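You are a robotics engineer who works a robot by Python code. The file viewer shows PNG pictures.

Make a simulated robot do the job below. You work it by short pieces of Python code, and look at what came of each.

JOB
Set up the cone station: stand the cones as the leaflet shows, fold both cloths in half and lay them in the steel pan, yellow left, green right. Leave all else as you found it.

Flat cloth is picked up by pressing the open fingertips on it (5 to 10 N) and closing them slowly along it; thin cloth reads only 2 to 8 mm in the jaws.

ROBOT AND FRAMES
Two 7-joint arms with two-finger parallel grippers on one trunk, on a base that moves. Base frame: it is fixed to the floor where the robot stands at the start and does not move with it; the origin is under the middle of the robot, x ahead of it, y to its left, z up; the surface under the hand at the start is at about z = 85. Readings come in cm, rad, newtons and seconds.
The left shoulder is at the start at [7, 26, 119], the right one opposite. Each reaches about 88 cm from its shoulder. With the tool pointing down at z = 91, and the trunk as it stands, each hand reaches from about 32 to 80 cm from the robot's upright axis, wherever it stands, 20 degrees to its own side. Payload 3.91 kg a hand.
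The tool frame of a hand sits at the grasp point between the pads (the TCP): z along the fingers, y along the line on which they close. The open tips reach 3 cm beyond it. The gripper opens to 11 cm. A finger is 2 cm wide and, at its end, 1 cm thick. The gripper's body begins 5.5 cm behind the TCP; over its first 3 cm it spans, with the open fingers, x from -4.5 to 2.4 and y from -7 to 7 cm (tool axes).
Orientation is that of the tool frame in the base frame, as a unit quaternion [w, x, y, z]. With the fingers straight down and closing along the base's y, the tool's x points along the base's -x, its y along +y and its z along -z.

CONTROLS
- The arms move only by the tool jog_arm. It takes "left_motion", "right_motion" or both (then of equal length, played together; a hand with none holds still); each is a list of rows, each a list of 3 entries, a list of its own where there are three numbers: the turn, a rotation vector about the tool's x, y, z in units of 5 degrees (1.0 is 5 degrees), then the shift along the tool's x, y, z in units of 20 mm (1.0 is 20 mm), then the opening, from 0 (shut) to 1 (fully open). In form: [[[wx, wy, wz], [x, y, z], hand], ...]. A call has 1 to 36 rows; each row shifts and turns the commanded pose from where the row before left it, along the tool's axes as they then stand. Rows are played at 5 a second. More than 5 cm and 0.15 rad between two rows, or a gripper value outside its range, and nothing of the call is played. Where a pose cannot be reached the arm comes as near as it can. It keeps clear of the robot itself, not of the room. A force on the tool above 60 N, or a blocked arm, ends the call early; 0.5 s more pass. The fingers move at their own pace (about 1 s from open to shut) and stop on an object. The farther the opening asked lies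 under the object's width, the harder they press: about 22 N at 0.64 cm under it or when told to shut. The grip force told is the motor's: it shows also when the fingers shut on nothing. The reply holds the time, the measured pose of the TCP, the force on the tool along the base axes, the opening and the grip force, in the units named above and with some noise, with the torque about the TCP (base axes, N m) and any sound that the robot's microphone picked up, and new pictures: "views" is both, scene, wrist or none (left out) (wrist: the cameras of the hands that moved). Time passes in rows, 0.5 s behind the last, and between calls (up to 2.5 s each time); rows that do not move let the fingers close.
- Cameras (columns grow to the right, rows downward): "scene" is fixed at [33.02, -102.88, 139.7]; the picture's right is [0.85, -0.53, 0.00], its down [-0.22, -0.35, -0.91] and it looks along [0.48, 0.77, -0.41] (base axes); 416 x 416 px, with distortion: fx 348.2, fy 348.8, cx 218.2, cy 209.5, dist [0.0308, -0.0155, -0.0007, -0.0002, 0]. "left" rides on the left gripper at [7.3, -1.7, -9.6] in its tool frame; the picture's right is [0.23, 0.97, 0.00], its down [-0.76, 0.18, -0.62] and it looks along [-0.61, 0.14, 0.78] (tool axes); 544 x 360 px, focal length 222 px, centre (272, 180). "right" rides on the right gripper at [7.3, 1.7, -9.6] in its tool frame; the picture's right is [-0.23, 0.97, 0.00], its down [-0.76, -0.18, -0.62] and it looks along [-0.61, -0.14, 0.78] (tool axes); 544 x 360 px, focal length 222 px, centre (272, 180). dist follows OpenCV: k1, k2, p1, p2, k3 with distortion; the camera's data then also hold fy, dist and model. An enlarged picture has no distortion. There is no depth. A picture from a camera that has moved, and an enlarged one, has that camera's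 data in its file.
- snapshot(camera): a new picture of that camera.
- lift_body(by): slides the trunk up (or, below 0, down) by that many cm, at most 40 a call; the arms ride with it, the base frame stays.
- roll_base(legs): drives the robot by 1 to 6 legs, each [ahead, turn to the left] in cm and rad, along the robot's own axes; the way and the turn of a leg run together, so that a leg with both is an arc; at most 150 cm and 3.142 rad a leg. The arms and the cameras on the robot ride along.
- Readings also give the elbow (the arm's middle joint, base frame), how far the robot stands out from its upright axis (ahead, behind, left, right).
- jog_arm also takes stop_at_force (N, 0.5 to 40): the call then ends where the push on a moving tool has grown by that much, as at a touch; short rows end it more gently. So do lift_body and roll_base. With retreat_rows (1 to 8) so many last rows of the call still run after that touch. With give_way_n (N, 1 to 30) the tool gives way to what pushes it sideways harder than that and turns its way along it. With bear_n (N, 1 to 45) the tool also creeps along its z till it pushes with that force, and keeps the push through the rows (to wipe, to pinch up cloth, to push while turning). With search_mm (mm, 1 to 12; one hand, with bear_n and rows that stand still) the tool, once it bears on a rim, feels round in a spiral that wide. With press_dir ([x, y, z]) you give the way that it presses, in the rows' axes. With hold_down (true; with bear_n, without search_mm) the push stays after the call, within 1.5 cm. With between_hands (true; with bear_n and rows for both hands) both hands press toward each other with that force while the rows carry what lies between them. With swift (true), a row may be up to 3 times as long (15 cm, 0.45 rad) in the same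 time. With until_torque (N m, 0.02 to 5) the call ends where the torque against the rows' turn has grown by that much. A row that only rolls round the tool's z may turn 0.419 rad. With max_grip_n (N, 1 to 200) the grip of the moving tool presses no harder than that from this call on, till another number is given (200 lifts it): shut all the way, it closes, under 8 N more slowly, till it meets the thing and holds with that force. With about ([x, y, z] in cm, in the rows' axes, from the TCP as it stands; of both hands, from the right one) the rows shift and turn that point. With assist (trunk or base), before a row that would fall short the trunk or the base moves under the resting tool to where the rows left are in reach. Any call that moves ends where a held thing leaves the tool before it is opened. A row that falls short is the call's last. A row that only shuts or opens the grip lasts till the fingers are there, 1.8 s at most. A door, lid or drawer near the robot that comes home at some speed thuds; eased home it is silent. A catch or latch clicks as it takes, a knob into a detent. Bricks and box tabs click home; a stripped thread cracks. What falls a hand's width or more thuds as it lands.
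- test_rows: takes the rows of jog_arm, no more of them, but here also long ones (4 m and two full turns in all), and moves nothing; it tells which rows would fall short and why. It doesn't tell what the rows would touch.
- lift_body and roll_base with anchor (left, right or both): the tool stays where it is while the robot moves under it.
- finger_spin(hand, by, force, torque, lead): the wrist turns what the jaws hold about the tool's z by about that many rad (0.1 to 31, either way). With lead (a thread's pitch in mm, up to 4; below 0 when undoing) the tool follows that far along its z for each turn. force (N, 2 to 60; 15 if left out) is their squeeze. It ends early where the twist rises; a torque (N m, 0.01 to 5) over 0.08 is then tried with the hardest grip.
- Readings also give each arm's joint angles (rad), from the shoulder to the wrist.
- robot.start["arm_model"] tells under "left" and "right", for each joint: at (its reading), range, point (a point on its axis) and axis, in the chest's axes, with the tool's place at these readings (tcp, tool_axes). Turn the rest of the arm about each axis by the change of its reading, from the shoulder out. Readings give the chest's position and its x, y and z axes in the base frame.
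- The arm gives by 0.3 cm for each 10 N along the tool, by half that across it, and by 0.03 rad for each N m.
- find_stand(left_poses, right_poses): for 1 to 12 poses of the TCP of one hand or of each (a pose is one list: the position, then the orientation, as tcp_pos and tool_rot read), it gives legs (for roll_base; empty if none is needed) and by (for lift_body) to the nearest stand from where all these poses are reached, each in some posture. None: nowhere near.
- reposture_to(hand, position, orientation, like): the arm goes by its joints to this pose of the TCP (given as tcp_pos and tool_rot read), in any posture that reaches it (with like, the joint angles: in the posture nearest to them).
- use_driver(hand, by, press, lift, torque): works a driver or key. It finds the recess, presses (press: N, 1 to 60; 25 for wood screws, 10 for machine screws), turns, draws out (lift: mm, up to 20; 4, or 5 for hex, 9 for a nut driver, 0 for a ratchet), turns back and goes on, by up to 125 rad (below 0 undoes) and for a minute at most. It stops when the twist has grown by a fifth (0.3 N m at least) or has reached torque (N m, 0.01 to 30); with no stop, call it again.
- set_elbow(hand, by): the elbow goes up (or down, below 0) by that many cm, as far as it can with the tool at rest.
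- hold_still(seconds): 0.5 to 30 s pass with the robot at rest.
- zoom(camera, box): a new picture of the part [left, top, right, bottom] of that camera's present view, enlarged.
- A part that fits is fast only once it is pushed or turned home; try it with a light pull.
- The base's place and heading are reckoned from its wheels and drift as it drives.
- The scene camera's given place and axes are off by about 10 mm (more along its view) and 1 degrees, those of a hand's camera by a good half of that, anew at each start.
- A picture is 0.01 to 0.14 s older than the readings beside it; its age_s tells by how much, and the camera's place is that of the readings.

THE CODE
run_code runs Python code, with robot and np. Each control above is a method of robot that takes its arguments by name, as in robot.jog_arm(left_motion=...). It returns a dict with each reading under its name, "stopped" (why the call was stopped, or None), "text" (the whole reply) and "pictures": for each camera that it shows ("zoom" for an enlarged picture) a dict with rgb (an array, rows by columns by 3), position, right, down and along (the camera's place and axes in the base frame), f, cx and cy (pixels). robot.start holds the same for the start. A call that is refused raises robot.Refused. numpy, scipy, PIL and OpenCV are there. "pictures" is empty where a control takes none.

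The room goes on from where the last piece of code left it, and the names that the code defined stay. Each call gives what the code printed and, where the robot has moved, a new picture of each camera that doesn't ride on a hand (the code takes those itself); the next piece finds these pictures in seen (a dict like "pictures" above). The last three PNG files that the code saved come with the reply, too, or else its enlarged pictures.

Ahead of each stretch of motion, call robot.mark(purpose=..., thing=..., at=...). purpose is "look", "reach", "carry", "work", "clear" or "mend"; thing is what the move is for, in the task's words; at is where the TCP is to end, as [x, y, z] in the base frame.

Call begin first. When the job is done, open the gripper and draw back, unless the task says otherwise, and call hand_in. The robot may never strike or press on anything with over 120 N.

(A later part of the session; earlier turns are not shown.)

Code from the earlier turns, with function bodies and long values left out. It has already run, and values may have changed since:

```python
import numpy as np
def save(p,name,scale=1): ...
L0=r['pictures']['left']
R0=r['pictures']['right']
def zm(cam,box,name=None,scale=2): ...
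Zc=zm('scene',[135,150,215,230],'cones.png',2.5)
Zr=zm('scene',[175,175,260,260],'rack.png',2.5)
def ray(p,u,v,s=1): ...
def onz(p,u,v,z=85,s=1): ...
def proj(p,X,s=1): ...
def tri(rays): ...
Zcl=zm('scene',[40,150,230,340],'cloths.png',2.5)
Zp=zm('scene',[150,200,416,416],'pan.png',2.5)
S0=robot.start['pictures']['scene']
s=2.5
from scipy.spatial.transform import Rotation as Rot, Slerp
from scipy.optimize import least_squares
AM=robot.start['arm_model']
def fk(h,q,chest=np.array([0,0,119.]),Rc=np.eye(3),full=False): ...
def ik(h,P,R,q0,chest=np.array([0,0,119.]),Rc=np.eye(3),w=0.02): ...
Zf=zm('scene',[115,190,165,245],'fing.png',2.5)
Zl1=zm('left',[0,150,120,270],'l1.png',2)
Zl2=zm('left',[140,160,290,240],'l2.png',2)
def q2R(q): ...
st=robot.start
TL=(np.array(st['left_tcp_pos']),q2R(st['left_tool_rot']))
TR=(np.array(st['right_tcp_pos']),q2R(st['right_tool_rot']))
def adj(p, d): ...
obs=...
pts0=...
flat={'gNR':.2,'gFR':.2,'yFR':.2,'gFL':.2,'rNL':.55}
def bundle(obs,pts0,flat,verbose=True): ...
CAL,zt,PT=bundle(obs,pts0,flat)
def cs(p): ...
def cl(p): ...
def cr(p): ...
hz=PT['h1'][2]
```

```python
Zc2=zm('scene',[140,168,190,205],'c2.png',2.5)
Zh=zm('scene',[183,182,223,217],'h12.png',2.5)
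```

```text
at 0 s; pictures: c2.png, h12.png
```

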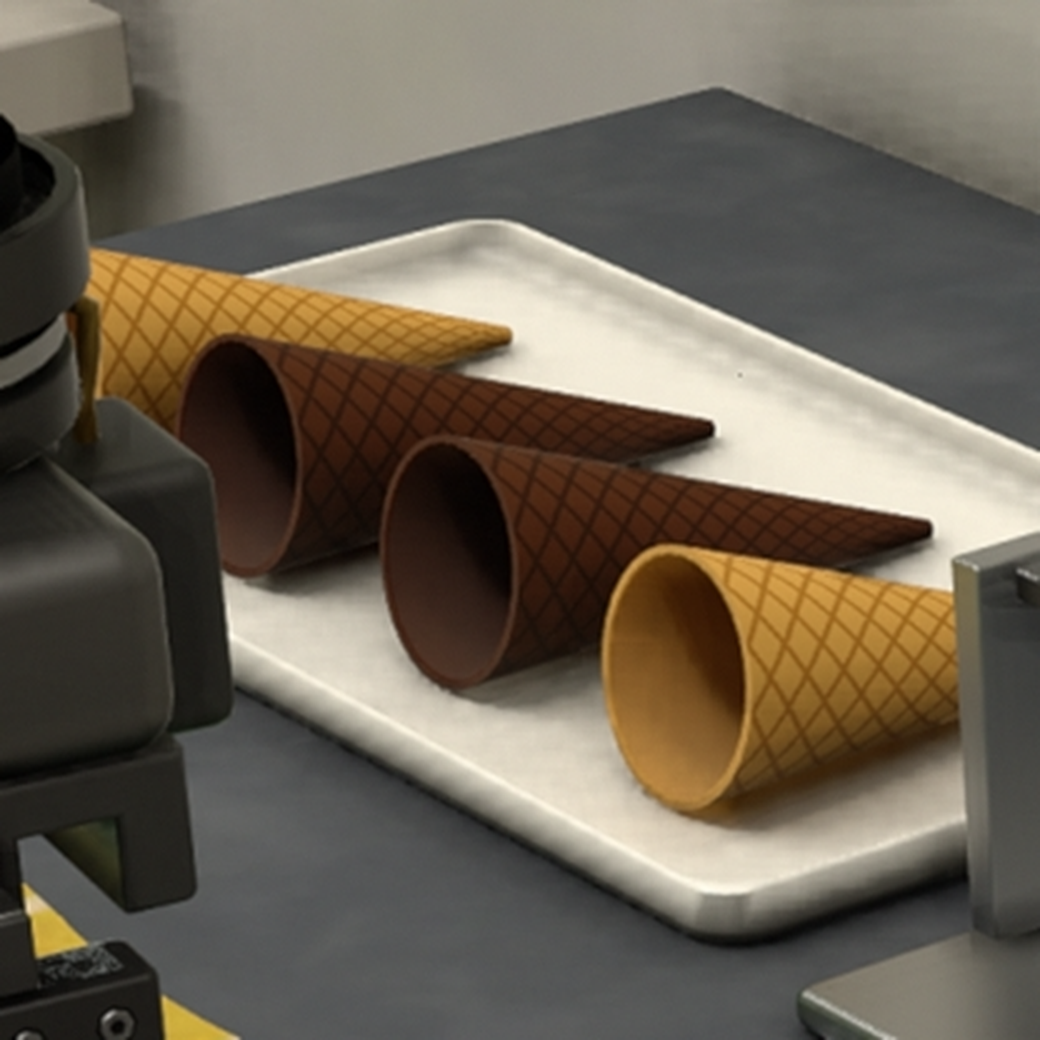

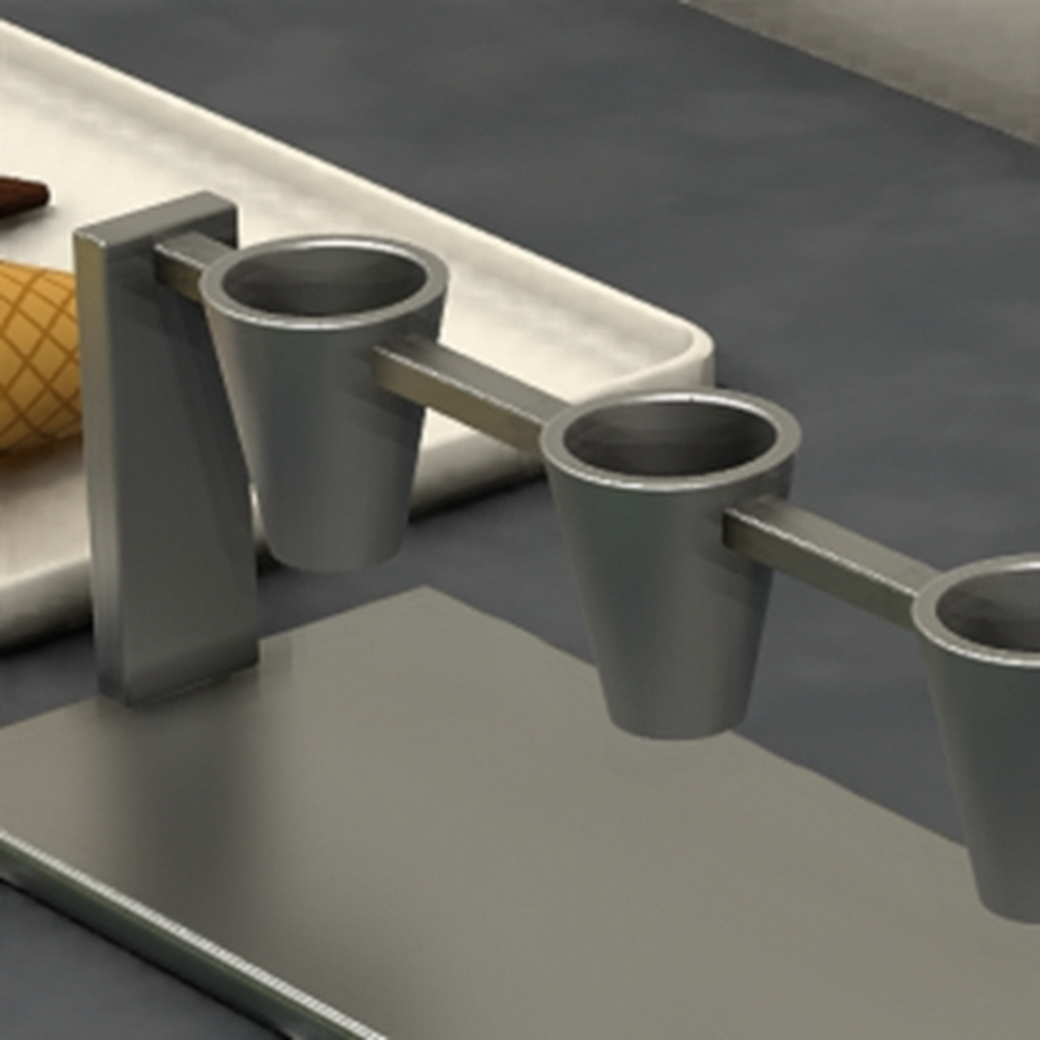

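```python
rimS={2:[(238,335),(200,358),(178,425),(250,578),(285,548),(302,470),(283,375)],
      3:[(447,436),(402,462),(380,545),(400,640),(460,688),(502,655),(518,580),(497,478)],
      4:[(668,545),(622,575),(602,655),(625,760),(692,814),(735,778),(752,700),(728,595)]}
tipS={1:(512,336),2:(714,428),3:(932,527)}
rimL={1:[(640,472),(670,441),(720,428),(768,443),(793,485)],2:[(392,434),(420,419),(452,415),(495,426),(516,452)],3:[(165,404),(190,401),(225,407)]}
def conegeo(x,y,yaw,r,L,zp,rt=0.22):
    a=np.arctan((r-rt)/L); h=np.array([np.cos(yaw),np.sin(yaw),0])
    ax=h*np.cos(a)-np.array([0,0,np.sin(a)])
    c=np.array([x,y,zp+r*np.cos(a)])
    return c,ax,c+L*ax
def res(x):
    r,L,zp=x[:3]; out=[]
    for i in (1,2,3,4):
        c,ax,tip=conegeo(*x[3*i:3*i+3],r,L,zp)
        for p,sc,lst in ((cs(Zc2),2.5,rimS.get(i,[])),(cl(Zl2),2,rimL.get(i,[]))):
            for uv in lst:
                o,d=ray(p,*uv,sc); X=o+d*((c-o)@ax)/(d@ax); out.append((np.linalg.norm(X-c)-r)/0.1)
        if i in tipS:
            o,d=ray(cs(Zc2),*tipS[i],2.5); out+=list(np.cross(tip-o,d)/0.1)
        out.append((x[3*i+2]-0.15)/0.05)
    out.append((zp-85.3)/0.3)
    return np.array(out)
sol=least_squares(res,[2.5,12,85.3,80,37,.15,81,29,.15,82,21,.15,83,13,.15]); x=sol.x
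print(x[:3],x[3:].reshape(4,3),np.abs(sol.fun).max())
CR,CL_,ZP=x[:3]
CONES={i:conegeo(*x[3*i:3*i+3],*x[:3]) for i in (1,2,3,4)}
for i in CONES: print(i,CONES[i])
a=onz(cs(Zh),222,283,hz,2.5);b=onz(cs(Zh),427,278,hz,2.5);print('hole inner',np.linalg.norm(a-b))
print('wall',onz(cs(Zh),682,0,84.8,2.5),onz(cs(Zh),1040,146,84.8,2.5), onz(cs(Zc2),718,86,84.8,2.5))
print('front edge',onz(cs(S0),66,507,84.8,2.5),onz(cs(Zp),0,700,84.8,2.5))
print('leg',onz(cs(S0),200,907,0,2.5),'other table leg',onz(cs(S0),97,817,0,2.5))
print('leaflet',onz(cs(Zp),428,316,84.8,s),onz(cs(Zp),978,587,84.8,s))
for n,uv in dict(NL=(33,570),FL=(440,358),FR=(952,638),NR=(530,1050)).items(): print('pan',n,onz(cs(Zp),*uv,86.8,s))
for n,uv in dict(gNL=(249,537),gNR=(480,778),gFR=(975,565),gFL=(694,385),yNL=(47,329),yNR=(189,484),yFR=(623,348)).items():
    print(n,onz(cs(Zcl),*uv,85.0,s))
```

```text
[ 2.49 11.68 84.93] [[80.35 37.3   0.14]
 [81.67 29.36  0.15]
 [82.9  21.62  0.15]
 [84.11 13.75  0.15]] 1.3851299549993046
1 (array([80.35, 37.3 , 87.38]), array([ 0.97,  0.14, -0.19]), array([91.7 , 38.9 , 85.14]))
2 (array([81.67, 29.36, 87.38]), array([ 0.97,  0.14, -0.19]), array([93.01, 31.04, 85.14]))
3 (array([82.9 , 21.62, 87.38]), array([ 0.97,  0.15, -0.19]), array([94.24, 23.34, 85.14]))
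4 (array([84.11, 13.75, 87.38]), array([ 0.97,  0.15, -0.19]), array([95.45, 15.46, 85.14]))
hole inner 2.8319432695150786
wall [108.27  26.51  84.8 ] [109.66  17.02  84.8 ] [103.88  53.96  84.8 ]
front edge [35.14 42.75 84.8 ] [ 49.03 -49.87  84.8 ]
leg [40.09 38.54  0.  ] other table leg [26.32 76.11  0.  ]
leaflet [ 92.37 -30.46  84.8 ] [ 99.92 -71.99  84.8 ]
pan NL [ 53.7  -43.65  86.8 ]
pan FL [ 87.24 -38.31  86.8 ]
pan FR [ 92.67 -74.77  86.8 ]
pan NR [ 59.01 -79.53  86.8 ]
gNL [46.5  -5.39 85.  ]
gNR [ 50.34 -32.49  85.  ]
gFR [ 78.42 -29.28  85.  ]
gFL [74.73 -1.55 85.  ]
yNL [41.33 30.12 85.  ]
yNR [44.97  2.56 85.  ]
yFR [73.06  6.01 85.  ]
at 0 s; pictures: none, as the robot has not moved
```

```python
import time
TY=np.radians(8.7)
def Rz(a): return Rot.from_rotvec([0,0,a]).as_matrix()
RT=Rz(TY)
def T2B(p): return RT@np.array(p,float)
def B2T(p): return RT.T@np.array(p,float)
HOLES={i+1:onz(cs(Zr),*uv,hz,2.5) for i,uv in enumerate([(251,187),(414,262),(592,342),(787,431)])}
print({i:B2T(HOLES[i]) for i in HOLES}); print({i:B2T(CONES[i][0]) for i in CONES})
def toolR(yaw,pitch,top):
    # fingers head along yaw, pitch below the level; top: camera on the upper side
    z=np.array([np.cos(pitch),0,-np.sin(pitch)]); x=np.array([-np.sin(pitch),0,-np.cos(pitch)])
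    if top: x=-x
    return Rz(yaw)@np.array([x,np.cross(z,x),z]).T
# fast FK + DLS IK
def rotm(a,t):
    K=np.array([[0,-a[2],a[1]],[a[2],0,-a[0]],[-a[1],a[0],0]]); return np.eye(3)+np.sin(t)*K+(1-np.cos(t))*K@K
MM={h:dict(ax=[np.array(a)/np.linalg.norm(a) for a in AM[h]['axis']],pt=[np.array(p) for p in AM[h]['point']],at=np.array(AM[h]['at']),lo=np.array(AM[h]['range'])[:,0],hi=np.array(AM[h]['range'])[:,1],tcp=np.array(AM[h]['tcp']),ta=np.array(AM[h]['tool_axes']).T) for h in ('left','right')}
def fkj(h,q):
    m=MM[h];R=np.eye(3);t=np.zeros(3);P=[];A=[]
    for i in range(7):
        P.append(R@m['pt'][i]+t);A.append(R@m['ax'][i])
        Ri=rotm(m['ax'][i],q[i]-m['at'][i]); t=t+R@(m['pt'][i]-Ri@m['pt'][i]);R=R@Ri
    p=R@m['tcp']+t;P=np.array(P);A=np.array(A)
    return p,R@m['ta'],np.vstack([np.cross(A,p-P).T,20*A.T]),P
def ikc(h,P,R,q,it=40,null=0.15):
    m=MM[h];q=np.array(q,float);mid=(m['lo']+m['hi'])/2;hw=(m['hi']-m['lo'])/2
    for k in range(it):
        p,r,J,pts=fkj(h,q); e=np.r_[P-p,20*Rot.from_matrix(R@r.T).as_rotvec()]
        W=np.ones(7)
        for _ in range(2):
            Jw=J*W; Ji=Jw.T@np.linalg.inv(Jw@Jw.T+1.0*np.eye(6)); dq=W*(Ji@e)
            if k<it-8:
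                g=-null*((q-mid)/hw)**5*W; dq+=g-W*(Ji@(J@g))
            bad=((q+dq<m['lo'])|(q+dq>m['hi']))&(W>0)
            if not bad.any(): break
            W[bad]=0.02
        n=np.abs(dq).max(); 
        if n>0.3: dq*=0.3/n
        q=np.clip(q+dq,m['lo'],m['hi'])
    p,r,J,pts=fkj(h,q); e=np.r_[P-p,20*Rot.from_matrix(R@r.T).as_rotvec()]
    return q,np.linalg.norm(e),np.minimum(q-m['lo'],m['hi']-q).min(),pts
def inchest(P,R,bu,bv,H,zc):
    Rc=Rz(H); return Rc.T@(np.array(P)-[bu,bv,zc]),Rc.T@R
t0=time.time()
D=np.radians
for (bu,bv,H) in [(6,-14,-68),(10,-12,-50),(10,-22,-45),(14,-35,-30),(14,-35,-15)]:
  for zc in (119,):
    print('stand',bu,bv,H,zc)
    for top in (1,0):
      for th in ((35,45) if top else (50,)):
        out=[]
        for i in (1,4):
            c=B2T(CONES[i][0])+[0.5,0,0.5]
            q0=MM['left']['at'].copy(); q0[6]=0
            q,e,mg,pts=ikc('left',*inchest(c,toolR(0,D(th),top),bu,bv,D(H),zc),q0); out.append((round(e,1),round(mg,2),q))
        print(' pick top',top,th,out)
    for top in (0,):
      for psi in (0,-45,-90,180,135,90,45):
        out=[]
        for i in (1,4):
            c=B2T(HOLES[i])+[0,0,6]
            q0=MM['left']['at'].copy(); q0[6]=0
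            q,e,mg,pts=ikc('left',*inchest(c,toolR(D(psi),D(60),top),bu,bv,D(H),zc),q0); out.append((round(e,1),round(mg,2),q))
        print(' place top',top,psi,out)
print(time.time()-t0)
```

```text
float64(0.49), array([ 1.25,  1.64, -1.71,  2.02, -0.74, -0.89, -0.57]))]
 pick top 0 50 [(np.float64(12.9), np.float64(0.01), array([ 0.34,  1.72, -1.06,  2.03, -1.26, -1.06, -2.99])), (np.float64(28.1), np.float64(0.0), array([ 1.86,  0.96, -2.32,  2.41, -1.47, -1.1 , -1.7 ]))]
 place top 0 0 [(np.float64(49.4), np.float64(0.0), array([ 2.05,  0.96, -1.44,  2.51, -1.47,  0.19, -0.58])), (np.float64(39.9), np.float64(0.0), array([ 2.03,  0.39, -1.93,  2.51, -1.47, -0.25, -0.65]))]
 place top 0 -45 [(np.float64(0.0), np.float64(0.29), array([ 1.76,  1.46, -1.67,  1.82, -1.18, -0.18,  1.98])), (np.float64(0.0), np.float64(0.31), array([ 1.69,  0.88, -1.67,  1.44, -1.15, -0.23,  2.18]))]
 place top 0 -90 [(np.float64(0.0), np.float64(0.26), array([ 1.78,  1.41, -1.71,  1.5 , -1.2 ,  0.32,  1.03])), (np.float64(0.0), np.float64(0.4), array([ 1.7 ,  0.89, -1.71,  1.18, -1.07,  0.28,  1.26]))]
 place top 0 180 [(np.float64(3.2), np.float64(0.0), array([ 1.97,  0.82, -2.57,  0.91, -1.47,  0.98, -0.83])), (np.float64(6.5), np.float64(0.17), array([ 1.82,  0.48, -2.37,  0.67, -1.29,  1.02, -0.46]))]
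 place top 0 135 [(np.float64(4.7), np.float64(0.0), array([ 1.99,  0.73, -2.57,  1.05, -1.47,  0.69, -1.42])), (np.float64(8.5), np.float64(0.0), array([ 1.83,  0.35, -2.45,  0.69, -1.47,  0.79, -1.29]))]
 place top 0 90 [(np.float64(2.3), np.float64(0.0), array([ 2.03,  0.69, -2.57,  1.24, -1.47,  0.38, -1.97])), (np.float64(5.8), np.float64(0.0), array([ 1.82,  0.22, -2.55,  0.69, -1.47,  0.59, -2.  ]))]
 place top 0 45 [(np.float64(0.0), np.float64(0.0), array([ 2.12,  0.84, -2.45,  1.6 , -1.46, -0.05, -2.42])), (np.float64(0.0), np.float64(0.0), array([ 1.79,  0.16, -2.56,  0.63, -1.43,  0.43, -2.69]))]
stand 10 -22 -45 119
 pick top 1 35 [(np.float64(0.0), np.float64(0.37), array([ 1.7 ,  2.16, -2.19,  1.56, -0.1 , -0.2 , -1.52])), (np.float64(0.0), np.float64(0.52), array([ 0.59,  1.72, -1.44,  1.99,  0.07, -0.88, -1.05]))]
 pick top 1 45 [(np.float64(0.0), np.float64(0.35), array([ 2.03,  2.22, -1.99,  1.49, -0.69, -0.26, -1.69])), (np.float64(0.0), np.float64(0.56), array([ 1.26,  1.74, -1.79,  1.95, -0.48, -0.74, -0.88]))]
 pick top 0 50 [(np.float64(18.0), np.float64(0.0), array([ 0.85,  1.28, -2.57,  1.47, -1.47, -2.01, -1.57])), (np.float64(41.8), np.float64(0.0), array([ 2.11,  0.74, -2.57,  2.47, -1.47, -1.39, -1.45]))]
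 place top 0 0 [(np.float64(47.4), np.float64(0.0), array([ 2.5 ,  1.02, -1.94,  2.51, -1.47,  0.06, -0.7 ])), (np.float64(0.0), np.float64(0.01), array([ 2.12,  0.56, -2.55,  1.58, -0.98, -0.07, -2.99]))]
 place top 0 -45 [(np.float64(0.0), np.float64(0.3), array([ 1.75,  1.54, -1.64,  1.79, -1.17, -0.1 ,  1.8 ])), (np.float64(0.0), np.float64(0.33), array([ 1.71,  0.99, -1.68,  1.59, -1.14, -0.21,  2.13]))]
 place top 0 -90 [(np.float64(0.0), np.float64(0.19), array([ 1.82,  1.44, -1.74,  1.41, -1.28,  0.39,  0.84])), (np.float64(0.0), np.float64(0.39), array([ 1.72,  0.99, -1.72,  1.31, -1.08,  0.3 ,  1.2 ]))]
 place top 0 180 [(np.float64(4.0), np.float64(0.0), array([ 2.01,  0.88, -2.57,  0.96, -1.47,  0.9 , -0.92])), (np.float64(5.8), np.float64(0.14), array([ 1.86,  0.54, -2.37,  0.81, -1.32,  1.01, -0.57]))]
 place top 0 135 [(np.float64(4.9), np.float64(0.0), array([ 2.02,  0.79, -2.57,  1.1 , -1.47,  0.6 , -1.52])), (np.float64(6.4), np.float64(0.0), array([ 1.85,  0.34, -2.57,  0.75, -1.47,  0.86, -1.39]))]
 place top 0 90 [(np.float64(2.2), np.float64(0.0), array([ 2.07,  0.77, -2.57,  1.31, -1.47,  0.28, -2.05])), (np.float64(3.7), np.float64(0.0), array([ 1.84,  0.25, -2.57,  0.78, -1.47,  0.59, -2.06]))]
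 place top 0 45 [(np.float64(0.0), np.float64(0.0), array([ 2.18,  0.96, -2.46,  1.68, -1.47, -0.14, -2.53])), (np.float64(0.0), np.float64(0.05), array([ 1.91,  0.36, -2.41,  1.09, -1.41,  0.19, -2.53]))]
stand 14 -35 -30 119
 pick top 1 35 [(np.float64(0.0), np.float64(0.84), array([ 0.48,  1.73, -1.65,  1.28,  0.44, -0.02, -1.06])), (np.float64(0.0), np.float64(0.62), array([ 0.09,  1.67, -0.88,  1.9 ,  0.1 , -0.68, -1.21]))]
 pick top 1 45 [(np.float64(0.0), np.float64(0.71), array([ 1.1 ,  1.77, -1.86,  1.27, -0.08,  0.12, -1.28])), (np.float64(0.0), np.float64(0.65), array([ 1.14,  1.64, -1.64,  1.86, -0.39, -0.57, -1.1 ]))]
 pick top 0 50 [(np.float64(0.0), np.float64(0.31), array([ 2.28,  1.9 , -2.26,  1.15, -0.79, -0.05,  1.33])), (np.float64(0.0), np.float64(0.69), array([ 1.38,  1.62, -1.79,  1.83, -0.58, -0.51,  2.1 ]))]
 place top 0 0 [(np.float64(0.0), np.float64(0.13), array([ 1.87,  1.28, -1.82,  1.88, -1.34, -0.38,  2.65])), (np.float64(1.3), np.float64(0.01), array([ 1.71,  0.71, -1.66,  1.62, -1.46, -0.39,  2.94]))]
 place top 0 -45 [(np.float64(0.0), np.float64(0.34), array([ 1.74,  1.42, -1.66,  1.74, -1.12,  0.01,  1.64])), (np.float64(0.0), np.float64(0.36), array([ 1.71,  0.92, -1.68,  1.7 , -1.11, -0.18,  2.07]))]
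 place top 0 -90 [(np.float64(0.0), np.float64(0.21), array([ 1.86,  1.26, -1.86,  1.33, -1.26,  0.52,  0.68])), (np.float64(0.0), np.float64(0.4), array([ 1.72,  0.89, -1.73,  1.41, -1.07,  0.35,  1.14]))]
 place top 0 180 [(np.float64(4.0), np.float64(0.0), array([ 1.96,  0.72, -2.57,  0.96, -1.47,  0.91, -1.06])), (np.float64(7.6), np.float64(0.17), array([ 1.82,  0.33, -2.39,  0.73, -1.28,  1.06, -0.85]))]
 place top 0 135 [(np.float64(3.8), np.float64(0.0), array([ 1.99,  0.64, -2.57,  1.1 , -1.47,  0.6 , -1.64])), (np.float64(4.7), np.float64(0.0), array([ 1.86,  0.19, -2.57,  0.83, -1.47,  0.89, -1.47]))]
 place top 0 90 [(np.float64(0.0), np.float64(0.0), array([ 2.04,  0.62, -2.57,  1.33, -1.47,  0.28, -2.14])), (np.float64(1.6), np.float64(0.0), array([ 1.88,  0.11, -2.57,  0.91, -1.47,  0.6 , -2.08]))]
 place top 0 45 [(np.float64(0.0), np.float64(0.03), array([ 2.11,  0.9 , -2.34,  1.73, -1.44, -0.2 , -2.66])), (np.float64(0.0), np.float64(0.11), array([ 1.97,  0.3 , -2.36,  1.37, -1.36,  0.11, -2.45]))]
stand 14 -35 -15 119
 pick top 1 35 [(np.float64(0.0), np.float64(0.83), array([ 1.15,  1.44, -1.74,  1.25, -0.05, -0.02, -1.41])), (np.float64(0.0), np.float64(0.75), array([ 1.21,  1.26, -1.69,  1.76, -0.21, -0.7 , -1.28]))]
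 pick top 1 45 [(np.float64(0.0), np.float64(0.86), array([ 1.27,  1.41, -1.7 ,  1.19, -0.36,  0.03, -1.44])), (np.float64(0.0), np.float64(0.81), array([ 1.32,  1.22, -1.66,  1.7 , -0.57, -0.59, -1.1 ]))]
 pick top 0 50 [(np.float64(0.0), np.float64(0.94), array([ 1.27,  1.38, -1.62,  1.13, -0.53,  0.06,  1.65])), (np.float64(0.0), np.float64(0.73), array([ 1.29,  1.2 , -1.55,  1.65, -0.73, -0.53,  2.07]))]
 place top 0 0 [(np.float64(0.0), np.float64(0.21), array([ 1.75,  0.85, -1.75,  1.63, -1.25, -0.33,  2.58])), (np.float64(0.0), np.float64(0.12), array([ 1.71,  0.29, -1.71,  1.29, -1.35, -0.34,  2.82]))]
 place top 0 -45 [(np.float64(0.0), np.float64(0.41), array([ 1.69,  0.97, -1.67,  1.51, -1.06,  0.05,  1.61])), (np.float64(0.0), np.float64(0.39), array([ 1.66,  0.49, -1.64,  1.37, -1.07, -0.1 ,  1.92]))]
 place top 0 -90 [(np.float64(0.0), np.float64(0.32), array([ 1.78,  0.78, -1.93,  1.04, -1.14,  0.68,  0.66])), (np.float64(0.0), np.float64(0.41), array([ 1.71,  0.4 , -1.8 ,  0.99, -1.05,  0.52,  1.01]))]
 place top 0 180 [(np.float64(6.2), np.float64(0.0), array([ 1.84,  0.33, -2.48,  0.72, -1.47,  0.94, -1.12])), (np.float64(7.7), np.float64(0.18), array([ 1.82,  0.04, -2.39,  0.7 , -1.22,  1.05, -0.59]))]
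 place top 0 135 [(np.float64(4.9), np.float64(0.0), array([ 1.85,  0.21, -2.57,  0.79, -1.47,  0.73, -1.77])), (np.float64(8.6), np.float64(0.05), array([ 1.83, -0.09, -2.43,  0.72, -1.42,  0.77, -1.45]))]
 place top 0 90 [(np.float64(0.1), np.float64(0.0), array([ 1.85,  0.15, -2.57,  0.84, -1.47,  0.48, -2.39])), (np.float64(5.3), np.float64(0.0), array([ 1.82, -0.15, -2.37,  0.72, -1.47,  0.44, -2.17]))]
 place top 0 45 [(np.float64(0.0), np.float64(0.18), array([ 1.98,  0.47, -2.31,  1.44, -1.28, -0.06, -2.76])), (np.float64(0.0), np.float64(0.15), array([ 1.86, -0.15, -2.42,  0.87, -1.3 ,  0.32, -2.7 ]))]
0.9538767337799072
at 0 s; pictures: none, as the robot has not moved
```

```python
def interp(P0,R0_,P1,R1,n):
    rv=Rot.from_matrix(R0_.T@R1).as_rotvec()
    return [(P0+(P1-P0)*k/n,R0_@Rot.from_rotvec(rv*k/n).as_matrix()) for k in range(1,n+1)]
def simcones(bu,bv,H,zc,th,psi):
    q=MM['left']['at'].copy(); p,r,_,_=fkj('left',q)
    worst=[];
    for ci,hi in ((1,1),(2,2),(4,3),(3,4)):
        c=B2T(CONES[ci][0]); h=B2T(HOLES[hi]); Rp=toolR(0,D(th),1); Rq=toolR(D(psi),D(90-(th-11)),0)
        ws=[(c+[-4,0,10],Rp),(c+[0,0,1],Rp),(c+[-2,0,14],Rp),(h+[0,0,14],Rq),(h+[0,0,5.5],Rq),(h+[0,0,14],Rq)]
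        E=0;M=9;ez=999
        for P,R in ws:
            P,R=inchest(P,R,bu,bv,D(H),zc)
            if ci==1 and P is not None and abs(Rot.from_matrix(r.T@R).magnitude())>2.2:
                Rm=Rz(D(-70))@r; seq=interp(p,r,(p+P)/2,Rm,3)+interp((p+P)/2,Rm,P,R,3)
            else: seq=interp(p,r,P,R,5)
            for Pi,Ri in seq:
                q,e,mg,pts=ikc('left',Pi,Ri,q,it=20); E=max(E,e);M=min(M,mg);ez=min(ez,pts[3][2]+zc)
            p,r=P,R
        worst.append((round(float(E),1),round(float(M),2),round(float(ez))))
    return worst
for stand in [(6,-14,-66),(8,-18,-66),(10,-22,-66),(10,-18,-55),(12,-30,-20)]:
  for zc in (119,127):
    for th,psi in ((40,-90),(40,-70)):
        print(stand,zc,th,psi,simcones(*stand,zc,th,psi))
```

```text
(6, -14, -66) 119 40 -90 [(23.8, 0.0, 124), (0.0, 0.15, 128), (0.0, 0.25, 128), (0.0, 0.14, 130)]
(6, -14, -66) 119 40 -70 [(23.8, 0.0, 124), (0.0, 0.13, 128), (0.0, 0.25, 127), (0.0, 0.14, 129)]
(6, -14, -66) 127 40 -90 [(49.9, 0.0, 109), (0.0, 0.2, 127), (0.0, 0.38, 131), (0.0, 0.25, 130)]
(6, -14, -66) 127 40 -70 [(24.0, 0.0, 109), (0.0, 0.06, 128), (0.0, 0.39, 127), (0.0, 0.31, 130)]
(8, -18, -66) 119 40 -90 [(44.2, 0.0, 105), (0.0, 0.1, 126), (0.0, 0.14, 129), (0.0, 0.09, 129)]
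(8, -18, -66) 119 40 -70 [(64.9, 0.0, 105), (50.8, 0.0, 91), (55.8, 0.0, 89), (61.1, 0.0, 89)]
(8, -18, -66) 127 40 -90 [(33.8, 0.0, 107), (0.0, 0.11, 121), (0.0, 0.3, 131), (0.0, 0.26, 129)]
(8, -18, -66) 127 40 -70 [(45.1, 0.0, 107), (31.3, 0.0, 107), (0.0, 0.31, 131), (0.0, 0.26, 129)]
(10, -22, -66) 119 40 -90 [(53.3, 0.0, 103), (0.0, 0.05, 124), (0.0, 0.09, 130), (0.0, 0.07, 129)]
(10, -22, -66) 119 40 -70 [(36.3, 0.0, 103), (26.9, 0.0, 108), (0.0, 0.09, 129), (0.0, 0.07, 128)]
(10, -22, -66) 127 40 -90 [(33.0, 0.0, 105), (18.6, 0.0, 109), (0.0, 0.24, 130), (0.0, 0.03, 123)]
(10, -22, -66) 127 40 -70 [(49.4, 0.0, 105), (30.0, 0.0, 110), (45.8, 0.0, 106), (36.0, 0.0, 106)]
(10, -18, -55) 119 40 -90 [(26.1, 0.0, 112), (0.0, 0.15, 129), (0.0, 0.21, 127), (0.0, 0.23, 129)]
(10, -18, -55) 119 40 -70 [(26.1, 0.0, 112), (0.0, 0.16, 128), (0.0, 0.21, 127), (0.0, 0.24, 129)]
(10, -18, -55) 127 40 -90 [(14.6, 0.0, 118), (0.0, 0.3, 129), (0.0, 0.3, 129), (0.0, 0.12, 130)]
(10, -18, -55) 127 40 -70 [(14.6, 0.0, 118), (0.0, 0.31, 130), (0.0, 0.31, 129), (0.0, 0.15, 130)]
(12, -30, -20) 119 40 -90 [(0.0, 0.0, 117), (0.0, 0.11, 116), (0.0, 0.16, 113), (0.0, 0.19, 115)]
(12, -30, -20) 119 40 -70 [(0.0, 0.0, 117), (0.0, 0.12, 116), (0.0, 0.16, 113), (0.0, 0.19, 115)]
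(12, -30, -20) 127 40 -90 [(0.0, 0.03, 120), (0.0, 0.16, 120), (0.0, 0.23, 116), (0.0, 0.23, 118)]
(12, -30, -20) 127 40 -70 [(0.0, 0.03, 120), (0.0, 0.18, 120), (0.0, 0.23, 116), (0.0, 0.23, 118)]
at 0 s; pictures: none, as the robot has not moved
```

```python
def downR(xdir,lean=0,leandir=0):
    # fingers down, tool x heading xdir; wrist leans toward heading leandir
    x=np.array([np.cos(xdir),np.sin(xdir),0]);z=np.array([0,0,-1.]);R=np.array([x,np.cross(z,x),z]).T
    ax=np.cross([0,0,1],[np.cos(leandir),np.sin(leandir),0])
    return Rot.from_rotvec(ax*lean).as_matrix()@R
def chk(h,P,R,bu,bv,H,zc):
    q0=MM[h]['at'].copy();q0[6]=1.0
    q,e,mg,pts=ikc(h,*inchest(P,R,bu,bv,D(H),zc),q0)
    return (round(float(e),1),round(float(mg),2),round(float(q[6]),1))
for bu,bv in ((12,-30),(12,-35),(14,-38),(14,-42)):
  for zc in (119,):
    print('pivot',bu,bv,zc)
    for H in (30,45): print(' yellow',H,chk('left',[59.3,20.5,88],downR(D(90)),bu,bv,H,zc),chk('right',[59.3,-1,88],downR(D(-90)),bu,bv,H,zc))
    for H in (0,15): print(' green',H,chk('left',[59.3,-15,88],downR(D(90)),bu,bv,H,zc),chk('right',[59.3,-37,88],downR(D(-90)),bu,bv,H,zc))
    for nm,v,ld in (('gL',-71.5,90),('gR',-84,-90),('yR',-67,-90),('yL',-54,90)):
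      print(' pan',nm,[(H,chk('left',[73,v,89],downR(D(0),D(25),D(ld)),bu,bv,H,zc),chk('right',[52,v,89],downR(D(180),D(25),D(ld)),bu,bv,H,zc)) for H in (-35,-50,-65)])
```

```text
pivot 12 -30 119
 yellow 30 (0.0, 0.23, 0.3) (0.0, 0.24, 1.9)
 yellow 45 (2.5, 0.13, 0.1) (0.0, 0.26, 2.1)
 green 0 (0.0, 0.3, 1.5) (0.0, 0.31, 1.6)
 green 15 (0.0, 0.3, 1.3) (0.0, 0.28, 1.8)
 pan gL [(-35, (0.0, 0.25, -0.1), (0.0, 0.11, 2.5)), (-50, (0.0, 0.52, 0.0), (0.0, 0.02, 2.1)), (-65, (0.0, 0.5, 0.1), (5.6, 0.0, 1.7))]
 pan gR [(-35, (18.5, 0.01, -0.1), (0.0, 0.33, 1.6)), (-50, (13.3, 0.04, 0.2), (6.1, 0.24, 1.6)), (-65, (9.4, 0.13, 0.0), (6.8, 0.02, 2.1))]
 pan yR [(-35, (9.4, 0.14, -0.1), (0.0, 0.33, 2.1)), (-50, (5.0, 0.08, -0.1), (0.0, 0.21, 1.9)), (-65, (1.0, 0.0, -0.1), (22.6, 0.4, 1.9))]
 pan yL [(-35, (0.0, 0.52, -0.0), (0.1, 0.0, 2.8)), (-50, (0.0, 0.5, 0.1), (5.6, 0.0, 2.5)), (-65, (0.0, 0.51, 0.1), (11.4, 0.0, 2.2))]
pivot 12 -35 119
 yellow 30 (0.0, 0.23, 0.1) (0.0, 0.08, 1.7)
 yellow 45 (3.4, 0.17, 0.2) (0.0, 0.24, 2.0)
 green 0 (0.0, 0.28, 1.5) (0.0, 0.3, 1.7)
 green 15 (0.0, 0.31, 1.3) (0.0, 0.29, 1.9)
 pan gL [(-35, (0.0, 0.51, -0.1), (0.0, 0.1, 2.6)), (-50, (0.0, 0.51, 0.1), (0.8, 0.0, 2.2)), (-65, (0.0, 0.5, 0.2), (6.9, 0.0, 1.9))]
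 pan gR [(-35, (15.7, 0.04, -0.1), (0.0, 0.29, 1.7)), (-50, (11.4, 0.17, -0.1), (0.7, 0.06, 2.0)), (-65, (6.9, 0.11, -0.0), (6.0, 0.0, 1.9))]
 pan yR [(-35, (7.0, 0.09, -0.1), (0.0, 0.34, 2.2)), (-50, (3.9, 0.08, -0.2), (0.0, 0.21, 2.0)), (-65, (0.0, 0.03, 0.0), (22.8, 0.14, 1.9))]
 pan yL [(-35, (0.0, 0.51, -0.0), (2.4, 0.0, 2.8)), (-50, (0.0, 0.5, 0.1), (7.9, 0.0, 2.6)), (-65, (0.0, 0.43, 0.1), (13.6, 0.0, 2.3))]
pivot 14 -38 119
 yellow 30 (0.0, 0.22, 0.0) (0.6, 0.0, 1.7)
 yellow 45 (3.2, 0.15, 0.2) (0.0, 0.23, 2.0)
 green 0 (0.0, 0.27, 1.4) (0.0, 0.3, 1.7)
 green 15 (0.0, 0.31, 1.3) (0.0, 0.3, 2.0)
 pan gL [(-35, (0.0, 0.52, -0.0), (0.0, 0.11, 2.7)), (-50, (0.0, 0.5, 0.2), (1.0, 0.0, 2.4)), (-65, (0.0, 0.49, 0.2), (6.8, 0.0, 2.1))]
 pan gR [(-35, (13.5, 0.04, -0.1), (0.0, 0.31, 1.9)), (-50, (8.8, 0.12, 0.1), (0.0, 0.23, 1.8)), (-65, (4.8, 0.07, -0.0), (4.0, 0.0, 1.9))]
 pan yR [(-35, (4.9, 0.03, -0.1), (0.0, 0.34, 2.3)), (-50, (0.0, 0.0, -0.1), (0.0, 0.26, 2.1)), (-65, (0.0, 0.07, 0.2), (3.7, 0.0, 2.2))]
 pan yL [(-35, (0.0, 0.5, 0.0), (10.3, 0.04, 0.6)), (-50, (0.0, 0.49, 0.1), (8.8, 0.0, 2.7)), (-65, (0.0, 0.32, 0.1), (10.3, 0.0, 0.1))]
pivot 14 -42 119
 yellow 30 (0.0, 0.06, 0.0) (5.5, 0.0, 1.9)
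 yellow 45 (4.6, 0.19, 0.1) (0.0, 0.21, 1.9)
 green 0 (0.0, 0.25, 1.3) (0.0, 0.24, 1.7)
 green 15 (0.0, 0.3, 1.2) (0.0, 0.3, 2.0)
 pan gL [(-35, (0.0, 0.52, 0.0), (0.0, 0.09, 2.8)), (-50, (0.0, 0.5, 0.2), (2.6, 0.0, 2.5)), (-65, (0.0, 0.49, 0.2), (8.2, 0.0, 2.2))]
 pan gR [(-35, (11.3, 0.07, -0.0), (0.0, 0.32, 2.0)), (-50, (6.8, 0.15, 0.0), (0.0, 0.27, 1.8)), (-65, (5.6, 0.0, -0.3), (3.2, 0.0, 2.3))]
 pan yR [(-35, (2.4, 0.0, -0.2), (0.0, 0.34, 2.4)), (-50, (0.0, 0.07, 0.1), (0.0, 0.23, 2.2)), (-65, (0.0, 0.07, 0.3), (4.5, 0.0, 2.2))]
 pan yL [(-35, (0.0, 0.5, 0.0), (8.9, 0.0, 0.6)), (-50, (0.0, 0.43, 0.1), (10.9, 0.0, 2.7)), (-65, (0.0, 0.27, 0.0), (11.7, 0.0, 0.3))]
at 0 s; pictures: none, as the robot has not moved
```

```python
def R2q(R):
    x,y,z,w=Rot.from_matrix(R).as_quat(); return [w,x,y,z]
STATE=dict(robot.start)
def upd(r):
    global STATE
    STATE.update({k:v for k,v in r.items() if k not in('pictures',)}); return r
def pose(h): return np.array(STATE[h+'_tcp_pos'],float),q2R(STATE[h+'_tool_rot'])
GRIP={'left':1.0,'right':1.0}
def seglen(a,b,v,w): return max(np.linalg.norm(b[0]-a[0])/v,Rot.from_matrix(a[1].T@b[1]).magnitude()/w,1e-3)
def sample(ws,durs,smooth=2.0):
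    # ws: [(P,R,g)], durs in rows; corners rounded by a moving mean
    T=np.r_[0,np.cumsum(durs)]; n=int(np.ceil(T[-1]+smooth-1e-6)); T=T*(n-smooth)/T[-1]
    sl=Slerp(T,Rot.from_matrix([w[1] for w in ws])); Ps=np.array([w[0] for w in ws]); G=np.array([w[2] for w in ws]); out=[]
    for k in range(1,n+1):
        ts=np.clip(k-np.linspace(0,smooth,9),0,T[-1])
        P=np.array([np.interp(ts,T,Ps[:,j]).mean() for j in range(3)])
        out.append((P,sl(ts).mean().as_matrix(),float(np.interp(min(k,T[-1]),T,G))))
    return out
def plan(ways,v=4.0,w=0.135,smooth=2.0,start=None):
    # ways: {hand:[(P,R,g[,v])...]}
    W={h:[((start or {}).get(h) or (*pose(h),GRIP[h]))]+[(np.array(x[0],float),)+tuple(x[1:]) for x in ws] for h,ws in ways.items()}
    n=len(next(iter(W.values())))
    durs=[max(seglen(W[h][i-1],W[h][i],W[h][i][3] if len(W[h][i])>3 else v,w) for h in W) for i in range(1,n)]
    return {h:[W[h][0][:3]]+sample(W[h],durs,smooth) for h in W}
def torows(seq):
    rows=[]
    for a,b in zip(seq[:-1],seq[1:]):
        rows.append([(Rot.from_matrix(a[1].T@b[1]).as_rotvec()/np.radians(5)).tolist(),(a[1].T@(b[0]-a[0])/2).tolist(),float(np.clip(b[2],0,1))])
    return rows
def brief(r,hs=('left','right')):
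    print('t',r['t'],'stopped',r['stopped'])
    for h in hs: print(' ',h,'T',B2T(r[h+'_tcp_pos']),'F',r[h+'_ft_force'],'gap',r[h+'_finger_gap'],'grip',r[h+'_gripper_force'],'q',r[h+'_joint angles'])
    ex=[l for l in r['text'].split('\n') if not l.startswith(('left_','right_','t:','trunk travel','chest axes','stands out'))]
    print(' ',' | '.join(ex))
def test(pl):
    r=robot.test_rows(**{h+'_motion':torows(s) for h,s in pl.items()}); print(len(next(iter(pl.values())))-1,'rows:',r['text']); return r
def go(pl,**kw):
    r=upd(robot.jog_arm(**{h+'_motion':torows(s) for h,s in pl.items()},**kw))
    for h,s in pl.items():
        GRIP[h]=s[-1][2]; P,R=pose(h)
        print(' ',h,'miss',P-s[-1][0],round(np.degrees(Rot.from_matrix(R.T@s[-1][1]).magnitude()),2))
    brief(r,tuple(pl)); return r
def simseq(h,seq,q,bu,bv,H,zc,verbose=False):
    E=0;M=9
    for P,R,g in seq:
        q,e,mg,pts=ikc(h,*inchest(P,R,bu,bv,D(H),zc),q,it=20);E=max(E,e);M=min(M,mg)
        if verbose: print(P,round(e,1),round(mg,2),q)
    return q,E,M
bu,bv,H=10.7,-17.9,-59.1
p,r,_,_=fkj('left',MM['left']['at']); P0=Rz(D(H))@p+[bu,bv,119]; R0_=Rz(D(H))@r
c=B2T(CONES[1][0]); Rp=toolR(0,D(40),1)
pl=plan({'left':[(c+[-7,0,9],Rp,.62)]},start={'left':(P0,R0_,1.0)})
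q,E,M=simseq('left',pl['left'],MM['left']['at'],bu,bv,H,119,True)
```

```text
[ 69.22 -41.99 109.3 ] 0.0 0.07 [ 2.31  0.76 -2.2   1.76 -1.4   0.49  2.45]
[ 69.35 -40.96 109.1 ] 0.0 0.07 [ 2.32  0.77 -2.22  1.79 -1.4   0.48  2.43]
[ 69.71 -38.28 108.58] 0.0 0.05 [ 2.36  0.81 -2.26  1.86 -1.42  0.46  2.35]
[ 70.2  -34.58 107.86] 0.0 0.01 [ 2.41  0.86 -2.31  1.96 -1.45  0.43  2.26]
[ 70.69 -30.87 107.15] 0.0 0.01 [ 2.49  0.89 -2.41  2.05 -1.46  0.39  2.16]
[ 71.18 -27.17 106.43] 0.0 0.02 [ 2.58  0.92 -2.53  2.15 -1.45  0.34  2.07]
[ 71.68 -23.46 105.71] 1.8 0.0 [ 2.61  0.97 -2.57  2.24 -1.47  0.27  2.  ]
[ 72.17 -19.75 104.99] 4.9 0.0 [ 2.61  1.   -2.57  2.34 -1.47  0.2   1.96]
[ 72.66 -16.05 104.27] 8.0 0.0 [ 2.6   0.99 -2.57  2.45 -1.47  0.15  1.96]
[ 73.15 -12.34 103.56] 11.1 0.0 [ 2.58  0.99 -2.57  2.51 -1.47  0.11  1.92]
[ 73.64  -8.64 102.84] 14.5 0.0 [ 2.54  1.01 -2.57  2.51 -1.47  0.08  1.83]
[ 74.13  -4.93 102.12] 18.2 0.0 [ 2.53  1.1  -2.57  2.51 -1.47  0.04  1.68]
[ 74.63  -1.22 101.4 ] 21.4 0.0 [ 2.42  1.09 -2.57  2.51 -1.47 -0.06  1.62]
[ 75.12   2.48 100.68] 24.6 0.0 [ 2.31  1.2  -2.57  2.51 -1.47 -0.27  1.48]
[75.61  6.19 99.97] 0.0 0.03 [ 1.3   2.24 -1.37  2.45 -1.44 -0.6   0.33]
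[76.1   9.89 99.25] 0.0 0.15 [ 1.26  2.42 -1.53  2.36 -1.02 -0.64 -0.16]
[76.59 13.6  98.53] 0.0 0.02 [ 1.38  2.55 -1.65  2.27 -0.81 -0.59 -0.6 ]
[77.09 17.3  97.81] 0.0 0.04 [ 0.97  2.52 -1.94  2.16 -0.05 -0.46 -0.86]
[77.58 21.01 97.1 ] 0.0 0.06 [ 0.93  2.5  -2.1   2.04  0.19 -0.32 -1.05]
[77.93 23.69 96.58] 0.0 0.1 [ 0.91  2.46 -2.21  1.93  0.36 -0.21 -1.13]
[78.07 24.72 96.38] 0.0 0.13 [ 0.89  2.43 -2.27  1.89  0.45 -0.17 -1.14]
at 0 s; pictures: none, as the robot has not moved
```

```python
def feas(poses,bu,bv,H,zc):
    M=9
    for h,P,R in poses:
        Pc,Rc=inchest(P,R,bu,bv,D(H),zc); best=-9
        for j7 in (1.3,):
            q0=MM[h]['at'].copy();q0[6]=j7
            q,e,mg,pts=ikc(h,Pc,Rc,q0,it=25)
            ext=69.5-np.linalg.norm(pts[5]-pts[1])
            best=max(best,min(mg,(q[3]-0.35)/2) if e<0.3 else -e/10)
        M=min(M,best)
        if M<0: break
    return M
def pair(a,b,xd,lean=0,ld=0): return [('left',a,downR(D(xd),D(lean),D(ld))),('right',b,downR(D(xd+180),D(lean),D(ld)))]
sets={'yellow':pair([59.3,20.5,88],[59.3,-1,88],90)+pair([57,18.5,106],[57,-3,106],90),
 'green':pair([59.3,-15,88],[59.3,-37,88],90)+pair([59.3,-15,106],[59.3,-37,106],90),
 'layY':pair([74.4,-67,89.5],[52.4,-67,89.5],0,18,-90)+pair([74.4,-48,103],[52.4,-48,103],0),
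 'layG_right':pair([74.4,-83,89.5],[52.4,-83,89.5],0,18,-90)+pair([74.4,-63,103],[52.4,-63,103],0),
 'layG_left':pair([74.4,-72,89.5],[52.4,-72,89.5],0,18,90)+pair([74.4,-91,101],[52.4,-91,101],0,18,90)}
t0=time.time()
for nm,Hs in (('yellow',(10,20,30,40)),('green',(-15,0,15)),('layY',(-25,-35,-45,-55)),('layG_right',(-35,-45,-55,-65)),('layG_left',(-35,-45,-55,-65))):
    print(nm)
    for bu in (10,14,18):
        row=[]
        for bv in (-28,-34,-40,-46,-52):
            sc=[(feas(sets[nm],bu,bv,H,129),H) for H in Hs]; m=max(sc); row.append('%d: %.2f@%d'%(bv,m[0],m[1]))
        print('  ',bu,row)
print(time.time()-t0)
```

```text
yellow
   10 ['-28: 0.09@30', '-34: -0.06@30', '-40: -0.26@30', '-46: -0.26@20', '-52: -0.26@10']
   14 ['-28: 0.24@30', '-34: 0.08@30', '-40: -0.30@30', '-46: -0.26@30', '-52: -0.32@20']
   18 ['-28: 0.24@40', '-34: 0.09@30', '-40: -0.18@40', '-46: -0.04@30', '-52: -0.02@20']
green
   10 ['-28: 0.28@0', '-34: 0.28@0', '-40: 0.28@15', '-46: 0.27@15', '-52: 0.25@15']
   14 ['-28: 0.27@0', '-34: 0.28@15', '-40: 0.28@15', '-46: 0.27@15', '-52: 0.25@15']
   18 ['-28: 0.23@0', '-34: 0.23@15', '-40: 0.27@15', '-46: 0.26@15', '-52: 0.25@15']
layY
   10 ['-28: -0.46@-55', '-34: -0.22@-55', '-40: -0.22@-45', '-46: -0.26@-35', '-52: -0.20@-25']
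   14 ['-28: -0.32@-55', '-34: -0.30@-45', '-40: -0.33@-35', '-46: -0.06@-55', '-52: -0.80@-35']
   18 ['-28: -0.28@-55', '-34: -0.22@-45', '-40: -0.15@-35', '-46: -0.16@-25', '-52: -0.72@-55']
layG_right
   10 ['-28: -0.98@-65', '-34: -0.70@-65', '-40: -0.39@-65', '-46: -0.12@-65', '-52: -0.09@-55']
   14 ['-28: -0.85@-65', '-34: -0.59@-65', '-40: -0.31@-65', '-46: -0.29@-55', '-52: -0.30@-45']
   18 ['-28: -0.79@-65', '-34: -0.44@-65', '-40: -0.18@-65', '-46: -0.13@-55', '-52: -0.10@-45']
layG_left
   10 ['-28: -0.14@-45', '-34: -0.18@-35', '-40: -0.05@-45', '-46: -0.22@-45', '-52: -0.09@-35']
   14 ['-28: -0.28@-35', '-34: -0.06@-55', '-40: -0.23@-55', '-46: -0.07@-45', '-52: 0.00@-35']
   18 ['-28: -0.16@-35', '-34: -0.12@-55', '-40: -0.03@-45', '-46: 0.01@-35', '-52: 0.03@-35']
3.93817138671875
at 0 s; pictures: none, as the robot has not moved
```

```python
SEEDS={h:[np.r_[MM[h]['at'][:6],j] for j in (0.3,2.0)]+[np.array([1.7,1.0,-1.7,1.2,-1.1,0.2,j]) for j in (0,1.5)] for h in MM}
def best(h,P,R,bu,bv,H,zc):
    Pc,Rc=inchest(P,R,bu,bv,D(H),zc); b=(-99,None)
    for q0 in SEEDS[h]:
        q,e,mg,pts=ikc(h,Pc,Rc,q0,it=45)
        sc=min(mg,(q[3]-0.2)/2) if e<0.3 else -e/10
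        if sc>b[0]: b=(sc,q)
        if sc>0.15: break
    return b
def tiltY(R,a): return R@Rot.from_rotvec([0,D(a),0]).as_matrix()
for zc in (124,132):
 for (bu,bv,H) in ((14,-34,-40),(14,-40,-45),(14,-46,-45),(18,-42,-45),(18,-42,-55),(14,-46,-55),(18,-48,-50)):
  o=[]
  for v,z,lean,ld in ((-48,103,0,0),(-67,89.5,15,-90),(-83,89.5,15,-90),(-91,101,15,90),(-72,89.5,15,90)):
    o.append('%d:%.2f/%.2f'%(v,best('left',[73,v,z],downR(0,D(lean),D(ld)),bu,bv,H,zc)[0],best('right',[52.5,v,z],downR(D(180),D(lean),D(ld)),bu,bv,H,zc)[0]))
  print(zc,bu,bv,H,o)
```

```text
124 14 -34 -40 ['-48:0.23/0.03', '-67:-0.26/0.30', '-83:-1.06/0.27', '-91:-0.72/0.16', '-72:0.27/0.15']
124 14 -40 -45 ['-48:0.16/-0.59', '-67:0.14/0.29', '-83:-0.62/0.27', '-91:-0.27/0.16', '-72:0.40/0.10']
124 14 -46 -45 ['-48:0.10/-0.83', '-67:0.17/0.20', '-83:-0.31/0.29', '-91:0.17/0.17', '-72:0.40/0.00']
124 18 -42 -45 ['-48:0.16/-0.47', '-67:0.18/0.30', '-83:-0.44/0.30', '-91:0.14/0.19', '-72:0.40/0.12']
124 18 -42 -55 ['-48:0.03/-1.08', '-67:0.18/0.13', '-83:-0.19/0.24', '-91:0.32/0.17', '-72:0.39/-0.07']
124 14 -46 -55 ['-48:0.01/-1.37', '-67:0.16/-0.07', '-83:0.01/0.07', '-91:0.32/0.04', '-72:0.39/-0.39']
124 18 -48 -50 ['-48:0.02/-1.06', '-67:0.19/0.14', '-83:0.15/0.30', '-91:0.33/0.19', '-72:0.39/-0.28']
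132 14 -34 -40 ['-48:0.25/0.01', '-67:-0.37/0.30', '-83:-1.18/0.25', '-91:-0.78/0.16', '-72:0.14/0.14']
132 14 -40 -45 ['-48:0.20/-0.49', '-67:0.16/0.26', '-83:-0.69/0.27', '-91:-0.24/0.16', '-72:0.46/0.09']
132 14 -46 -45 ['-48:0.16/-0.83', '-67:0.18/0.18', '-83:-0.38/0.28', '-91:0.13/0.16', '-72:0.48/0.00']
132 18 -42 -45 ['-48:0.20/-0.48', '-67:0.17/0.29', '-83:-0.52/0.30', '-91:0.09/0.18', '-72:0.47/0.10']
132 18 -42 -55 ['-48:0.11/-0.86', '-67:0.20/0.11', '-83:-0.27/0.16', '-91:0.31/0.16', '-72:0.48/-0.06']
132 14 -46 -55 ['-48:0.04/-1.23', '-67:0.19/-0.12', '-83:-0.17/0.01', '-91:0.37/0.03', '-72:0.50/-0.37']
132 18 -48 -50 ['-48:0.09/-1.03', '-67:0.20/0.13', '-83:0.04/0.29', '-91:0.37/0.17', '-72:0.48/-0.12']
at 0 s; pictures: none, as the robot has not moved
```

```python
print(simcones(12,-29,-18,129,40,-80))
def roll_sim(x,y,h,legs):
    for a,t in legs:
        if abs(t)<1e-6: x+=a*np.cos(h);y+=a*np.sin(h)
        else: x+=a/t*(np.sin(h+t)-np.sin(h)); y-=a/t*(np.cos(h+t)-np.cos(h))
        h+=t
    return np.array([x,y,h])
tg=np.r_[T2B([12,-29,0])[:2],D(-18)+TY]
so=least_squares(lambda z:(roll_sim(0.24,-0.31,-0.003,[[0,z[0]],[z[1],0],[6,z[2]]])-tg)*[1,1,50],[-1.1,25,1]); print(so.x)
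robot.mark(purpose='reach',thing='cones on the plate',at=[75,30,98])
r=upd(robot.lift_body(by=10)); brief(r)
r=upd(robot.roll_base(legs=[[0,float(so.x[0])]])); brief(r)
p=robot.snapshot(camera='right')['pictures']['right']; save(p,'r.png',2)
```

```text
[(0.0, 0.05, 120), (0.0, 0.18, 119), (0.0, 0.25, 116), (0.0, 0.19, 118)]
[-1.11 25.75  0.95]
t 1.8 stopped None
  left T [ 56.05  29.84 119.18] F [0.1, -0.3, 0.1] gap 11.02 grip 0.1 q [2.262, 0.778, -2.117, 1.754, -1.459, 0.459, 2.438]
  right T [ 54.33 -29.42 108.1 ] F [0.2, 0.1, -0.9] gap 11.0 grip 0.1 q [1.801, 0.41, -1.794, 1.478, -1.461, 0.222, 2.628]
  robot x, y, heading: [0.24, -0.31, -0.003] | chest position: [-0.01, 0.05, 129.01]
t 5.4 stopped None
  left T [ 52.   -36.13 119.27] F [0.1, 0.1, -0.1] gap 11.02 grip 0.0 q [2.262, 0.778, -2.115, 1.752, -1.461, 0.459, 2.438]
  right T [ -1.17 -61.61 108.07] F [-0.3, 0.2, -0.2] gap 11.0 grip 0.0 q [1.801, 0.408, -1.792, 1.477, -1.463, 0.222, 2.628]
  robot x, y, heading: [-0.36, -0.1, -1.097] | chest position: [0.06, 0.02, 128.93]
at 5 s; pictures: scene, r.png
```

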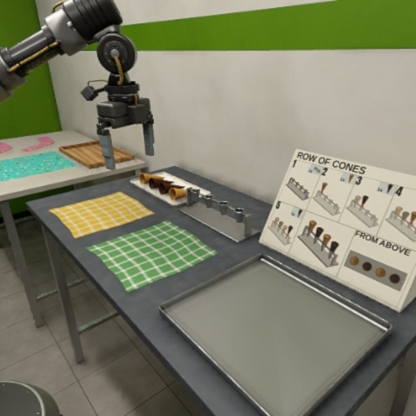

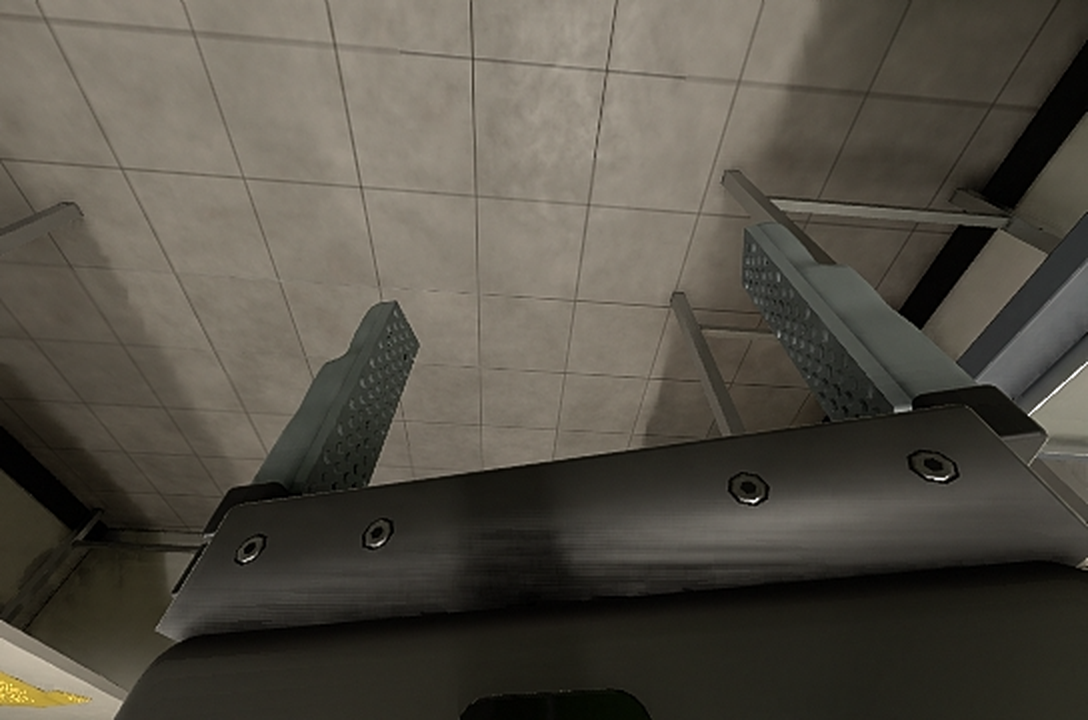

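```python
Zcl2=zm('scene',[40,170,230,310],'cloths.png',2.5)
Zc3=zm('scene',[130,160,200,215],'c3.png',2.5)
L1=robot.snapshot(camera='left')['pictures']['left']; save(L1,'l.png',2); TL1=pose('left')
Zp2=zm('scene',[150,240,400,416])
print([ (n,onz(cs(S0),*uv,0,2.5)) for n,uv in []], B2T(onz(cr(p),735,175,0,2)),B2T(onz(cr(p),680,297,0,2)),B2T(onz(cr(p),75,208,0,2)))
```

```text
[] [ 48.58 -84.58   0.  ] [  44.82 -120.94    0.  ] [-123.81 -109.21    0.  ]
at 5 s; pictures: cloths.png, c3.png, l.png
```

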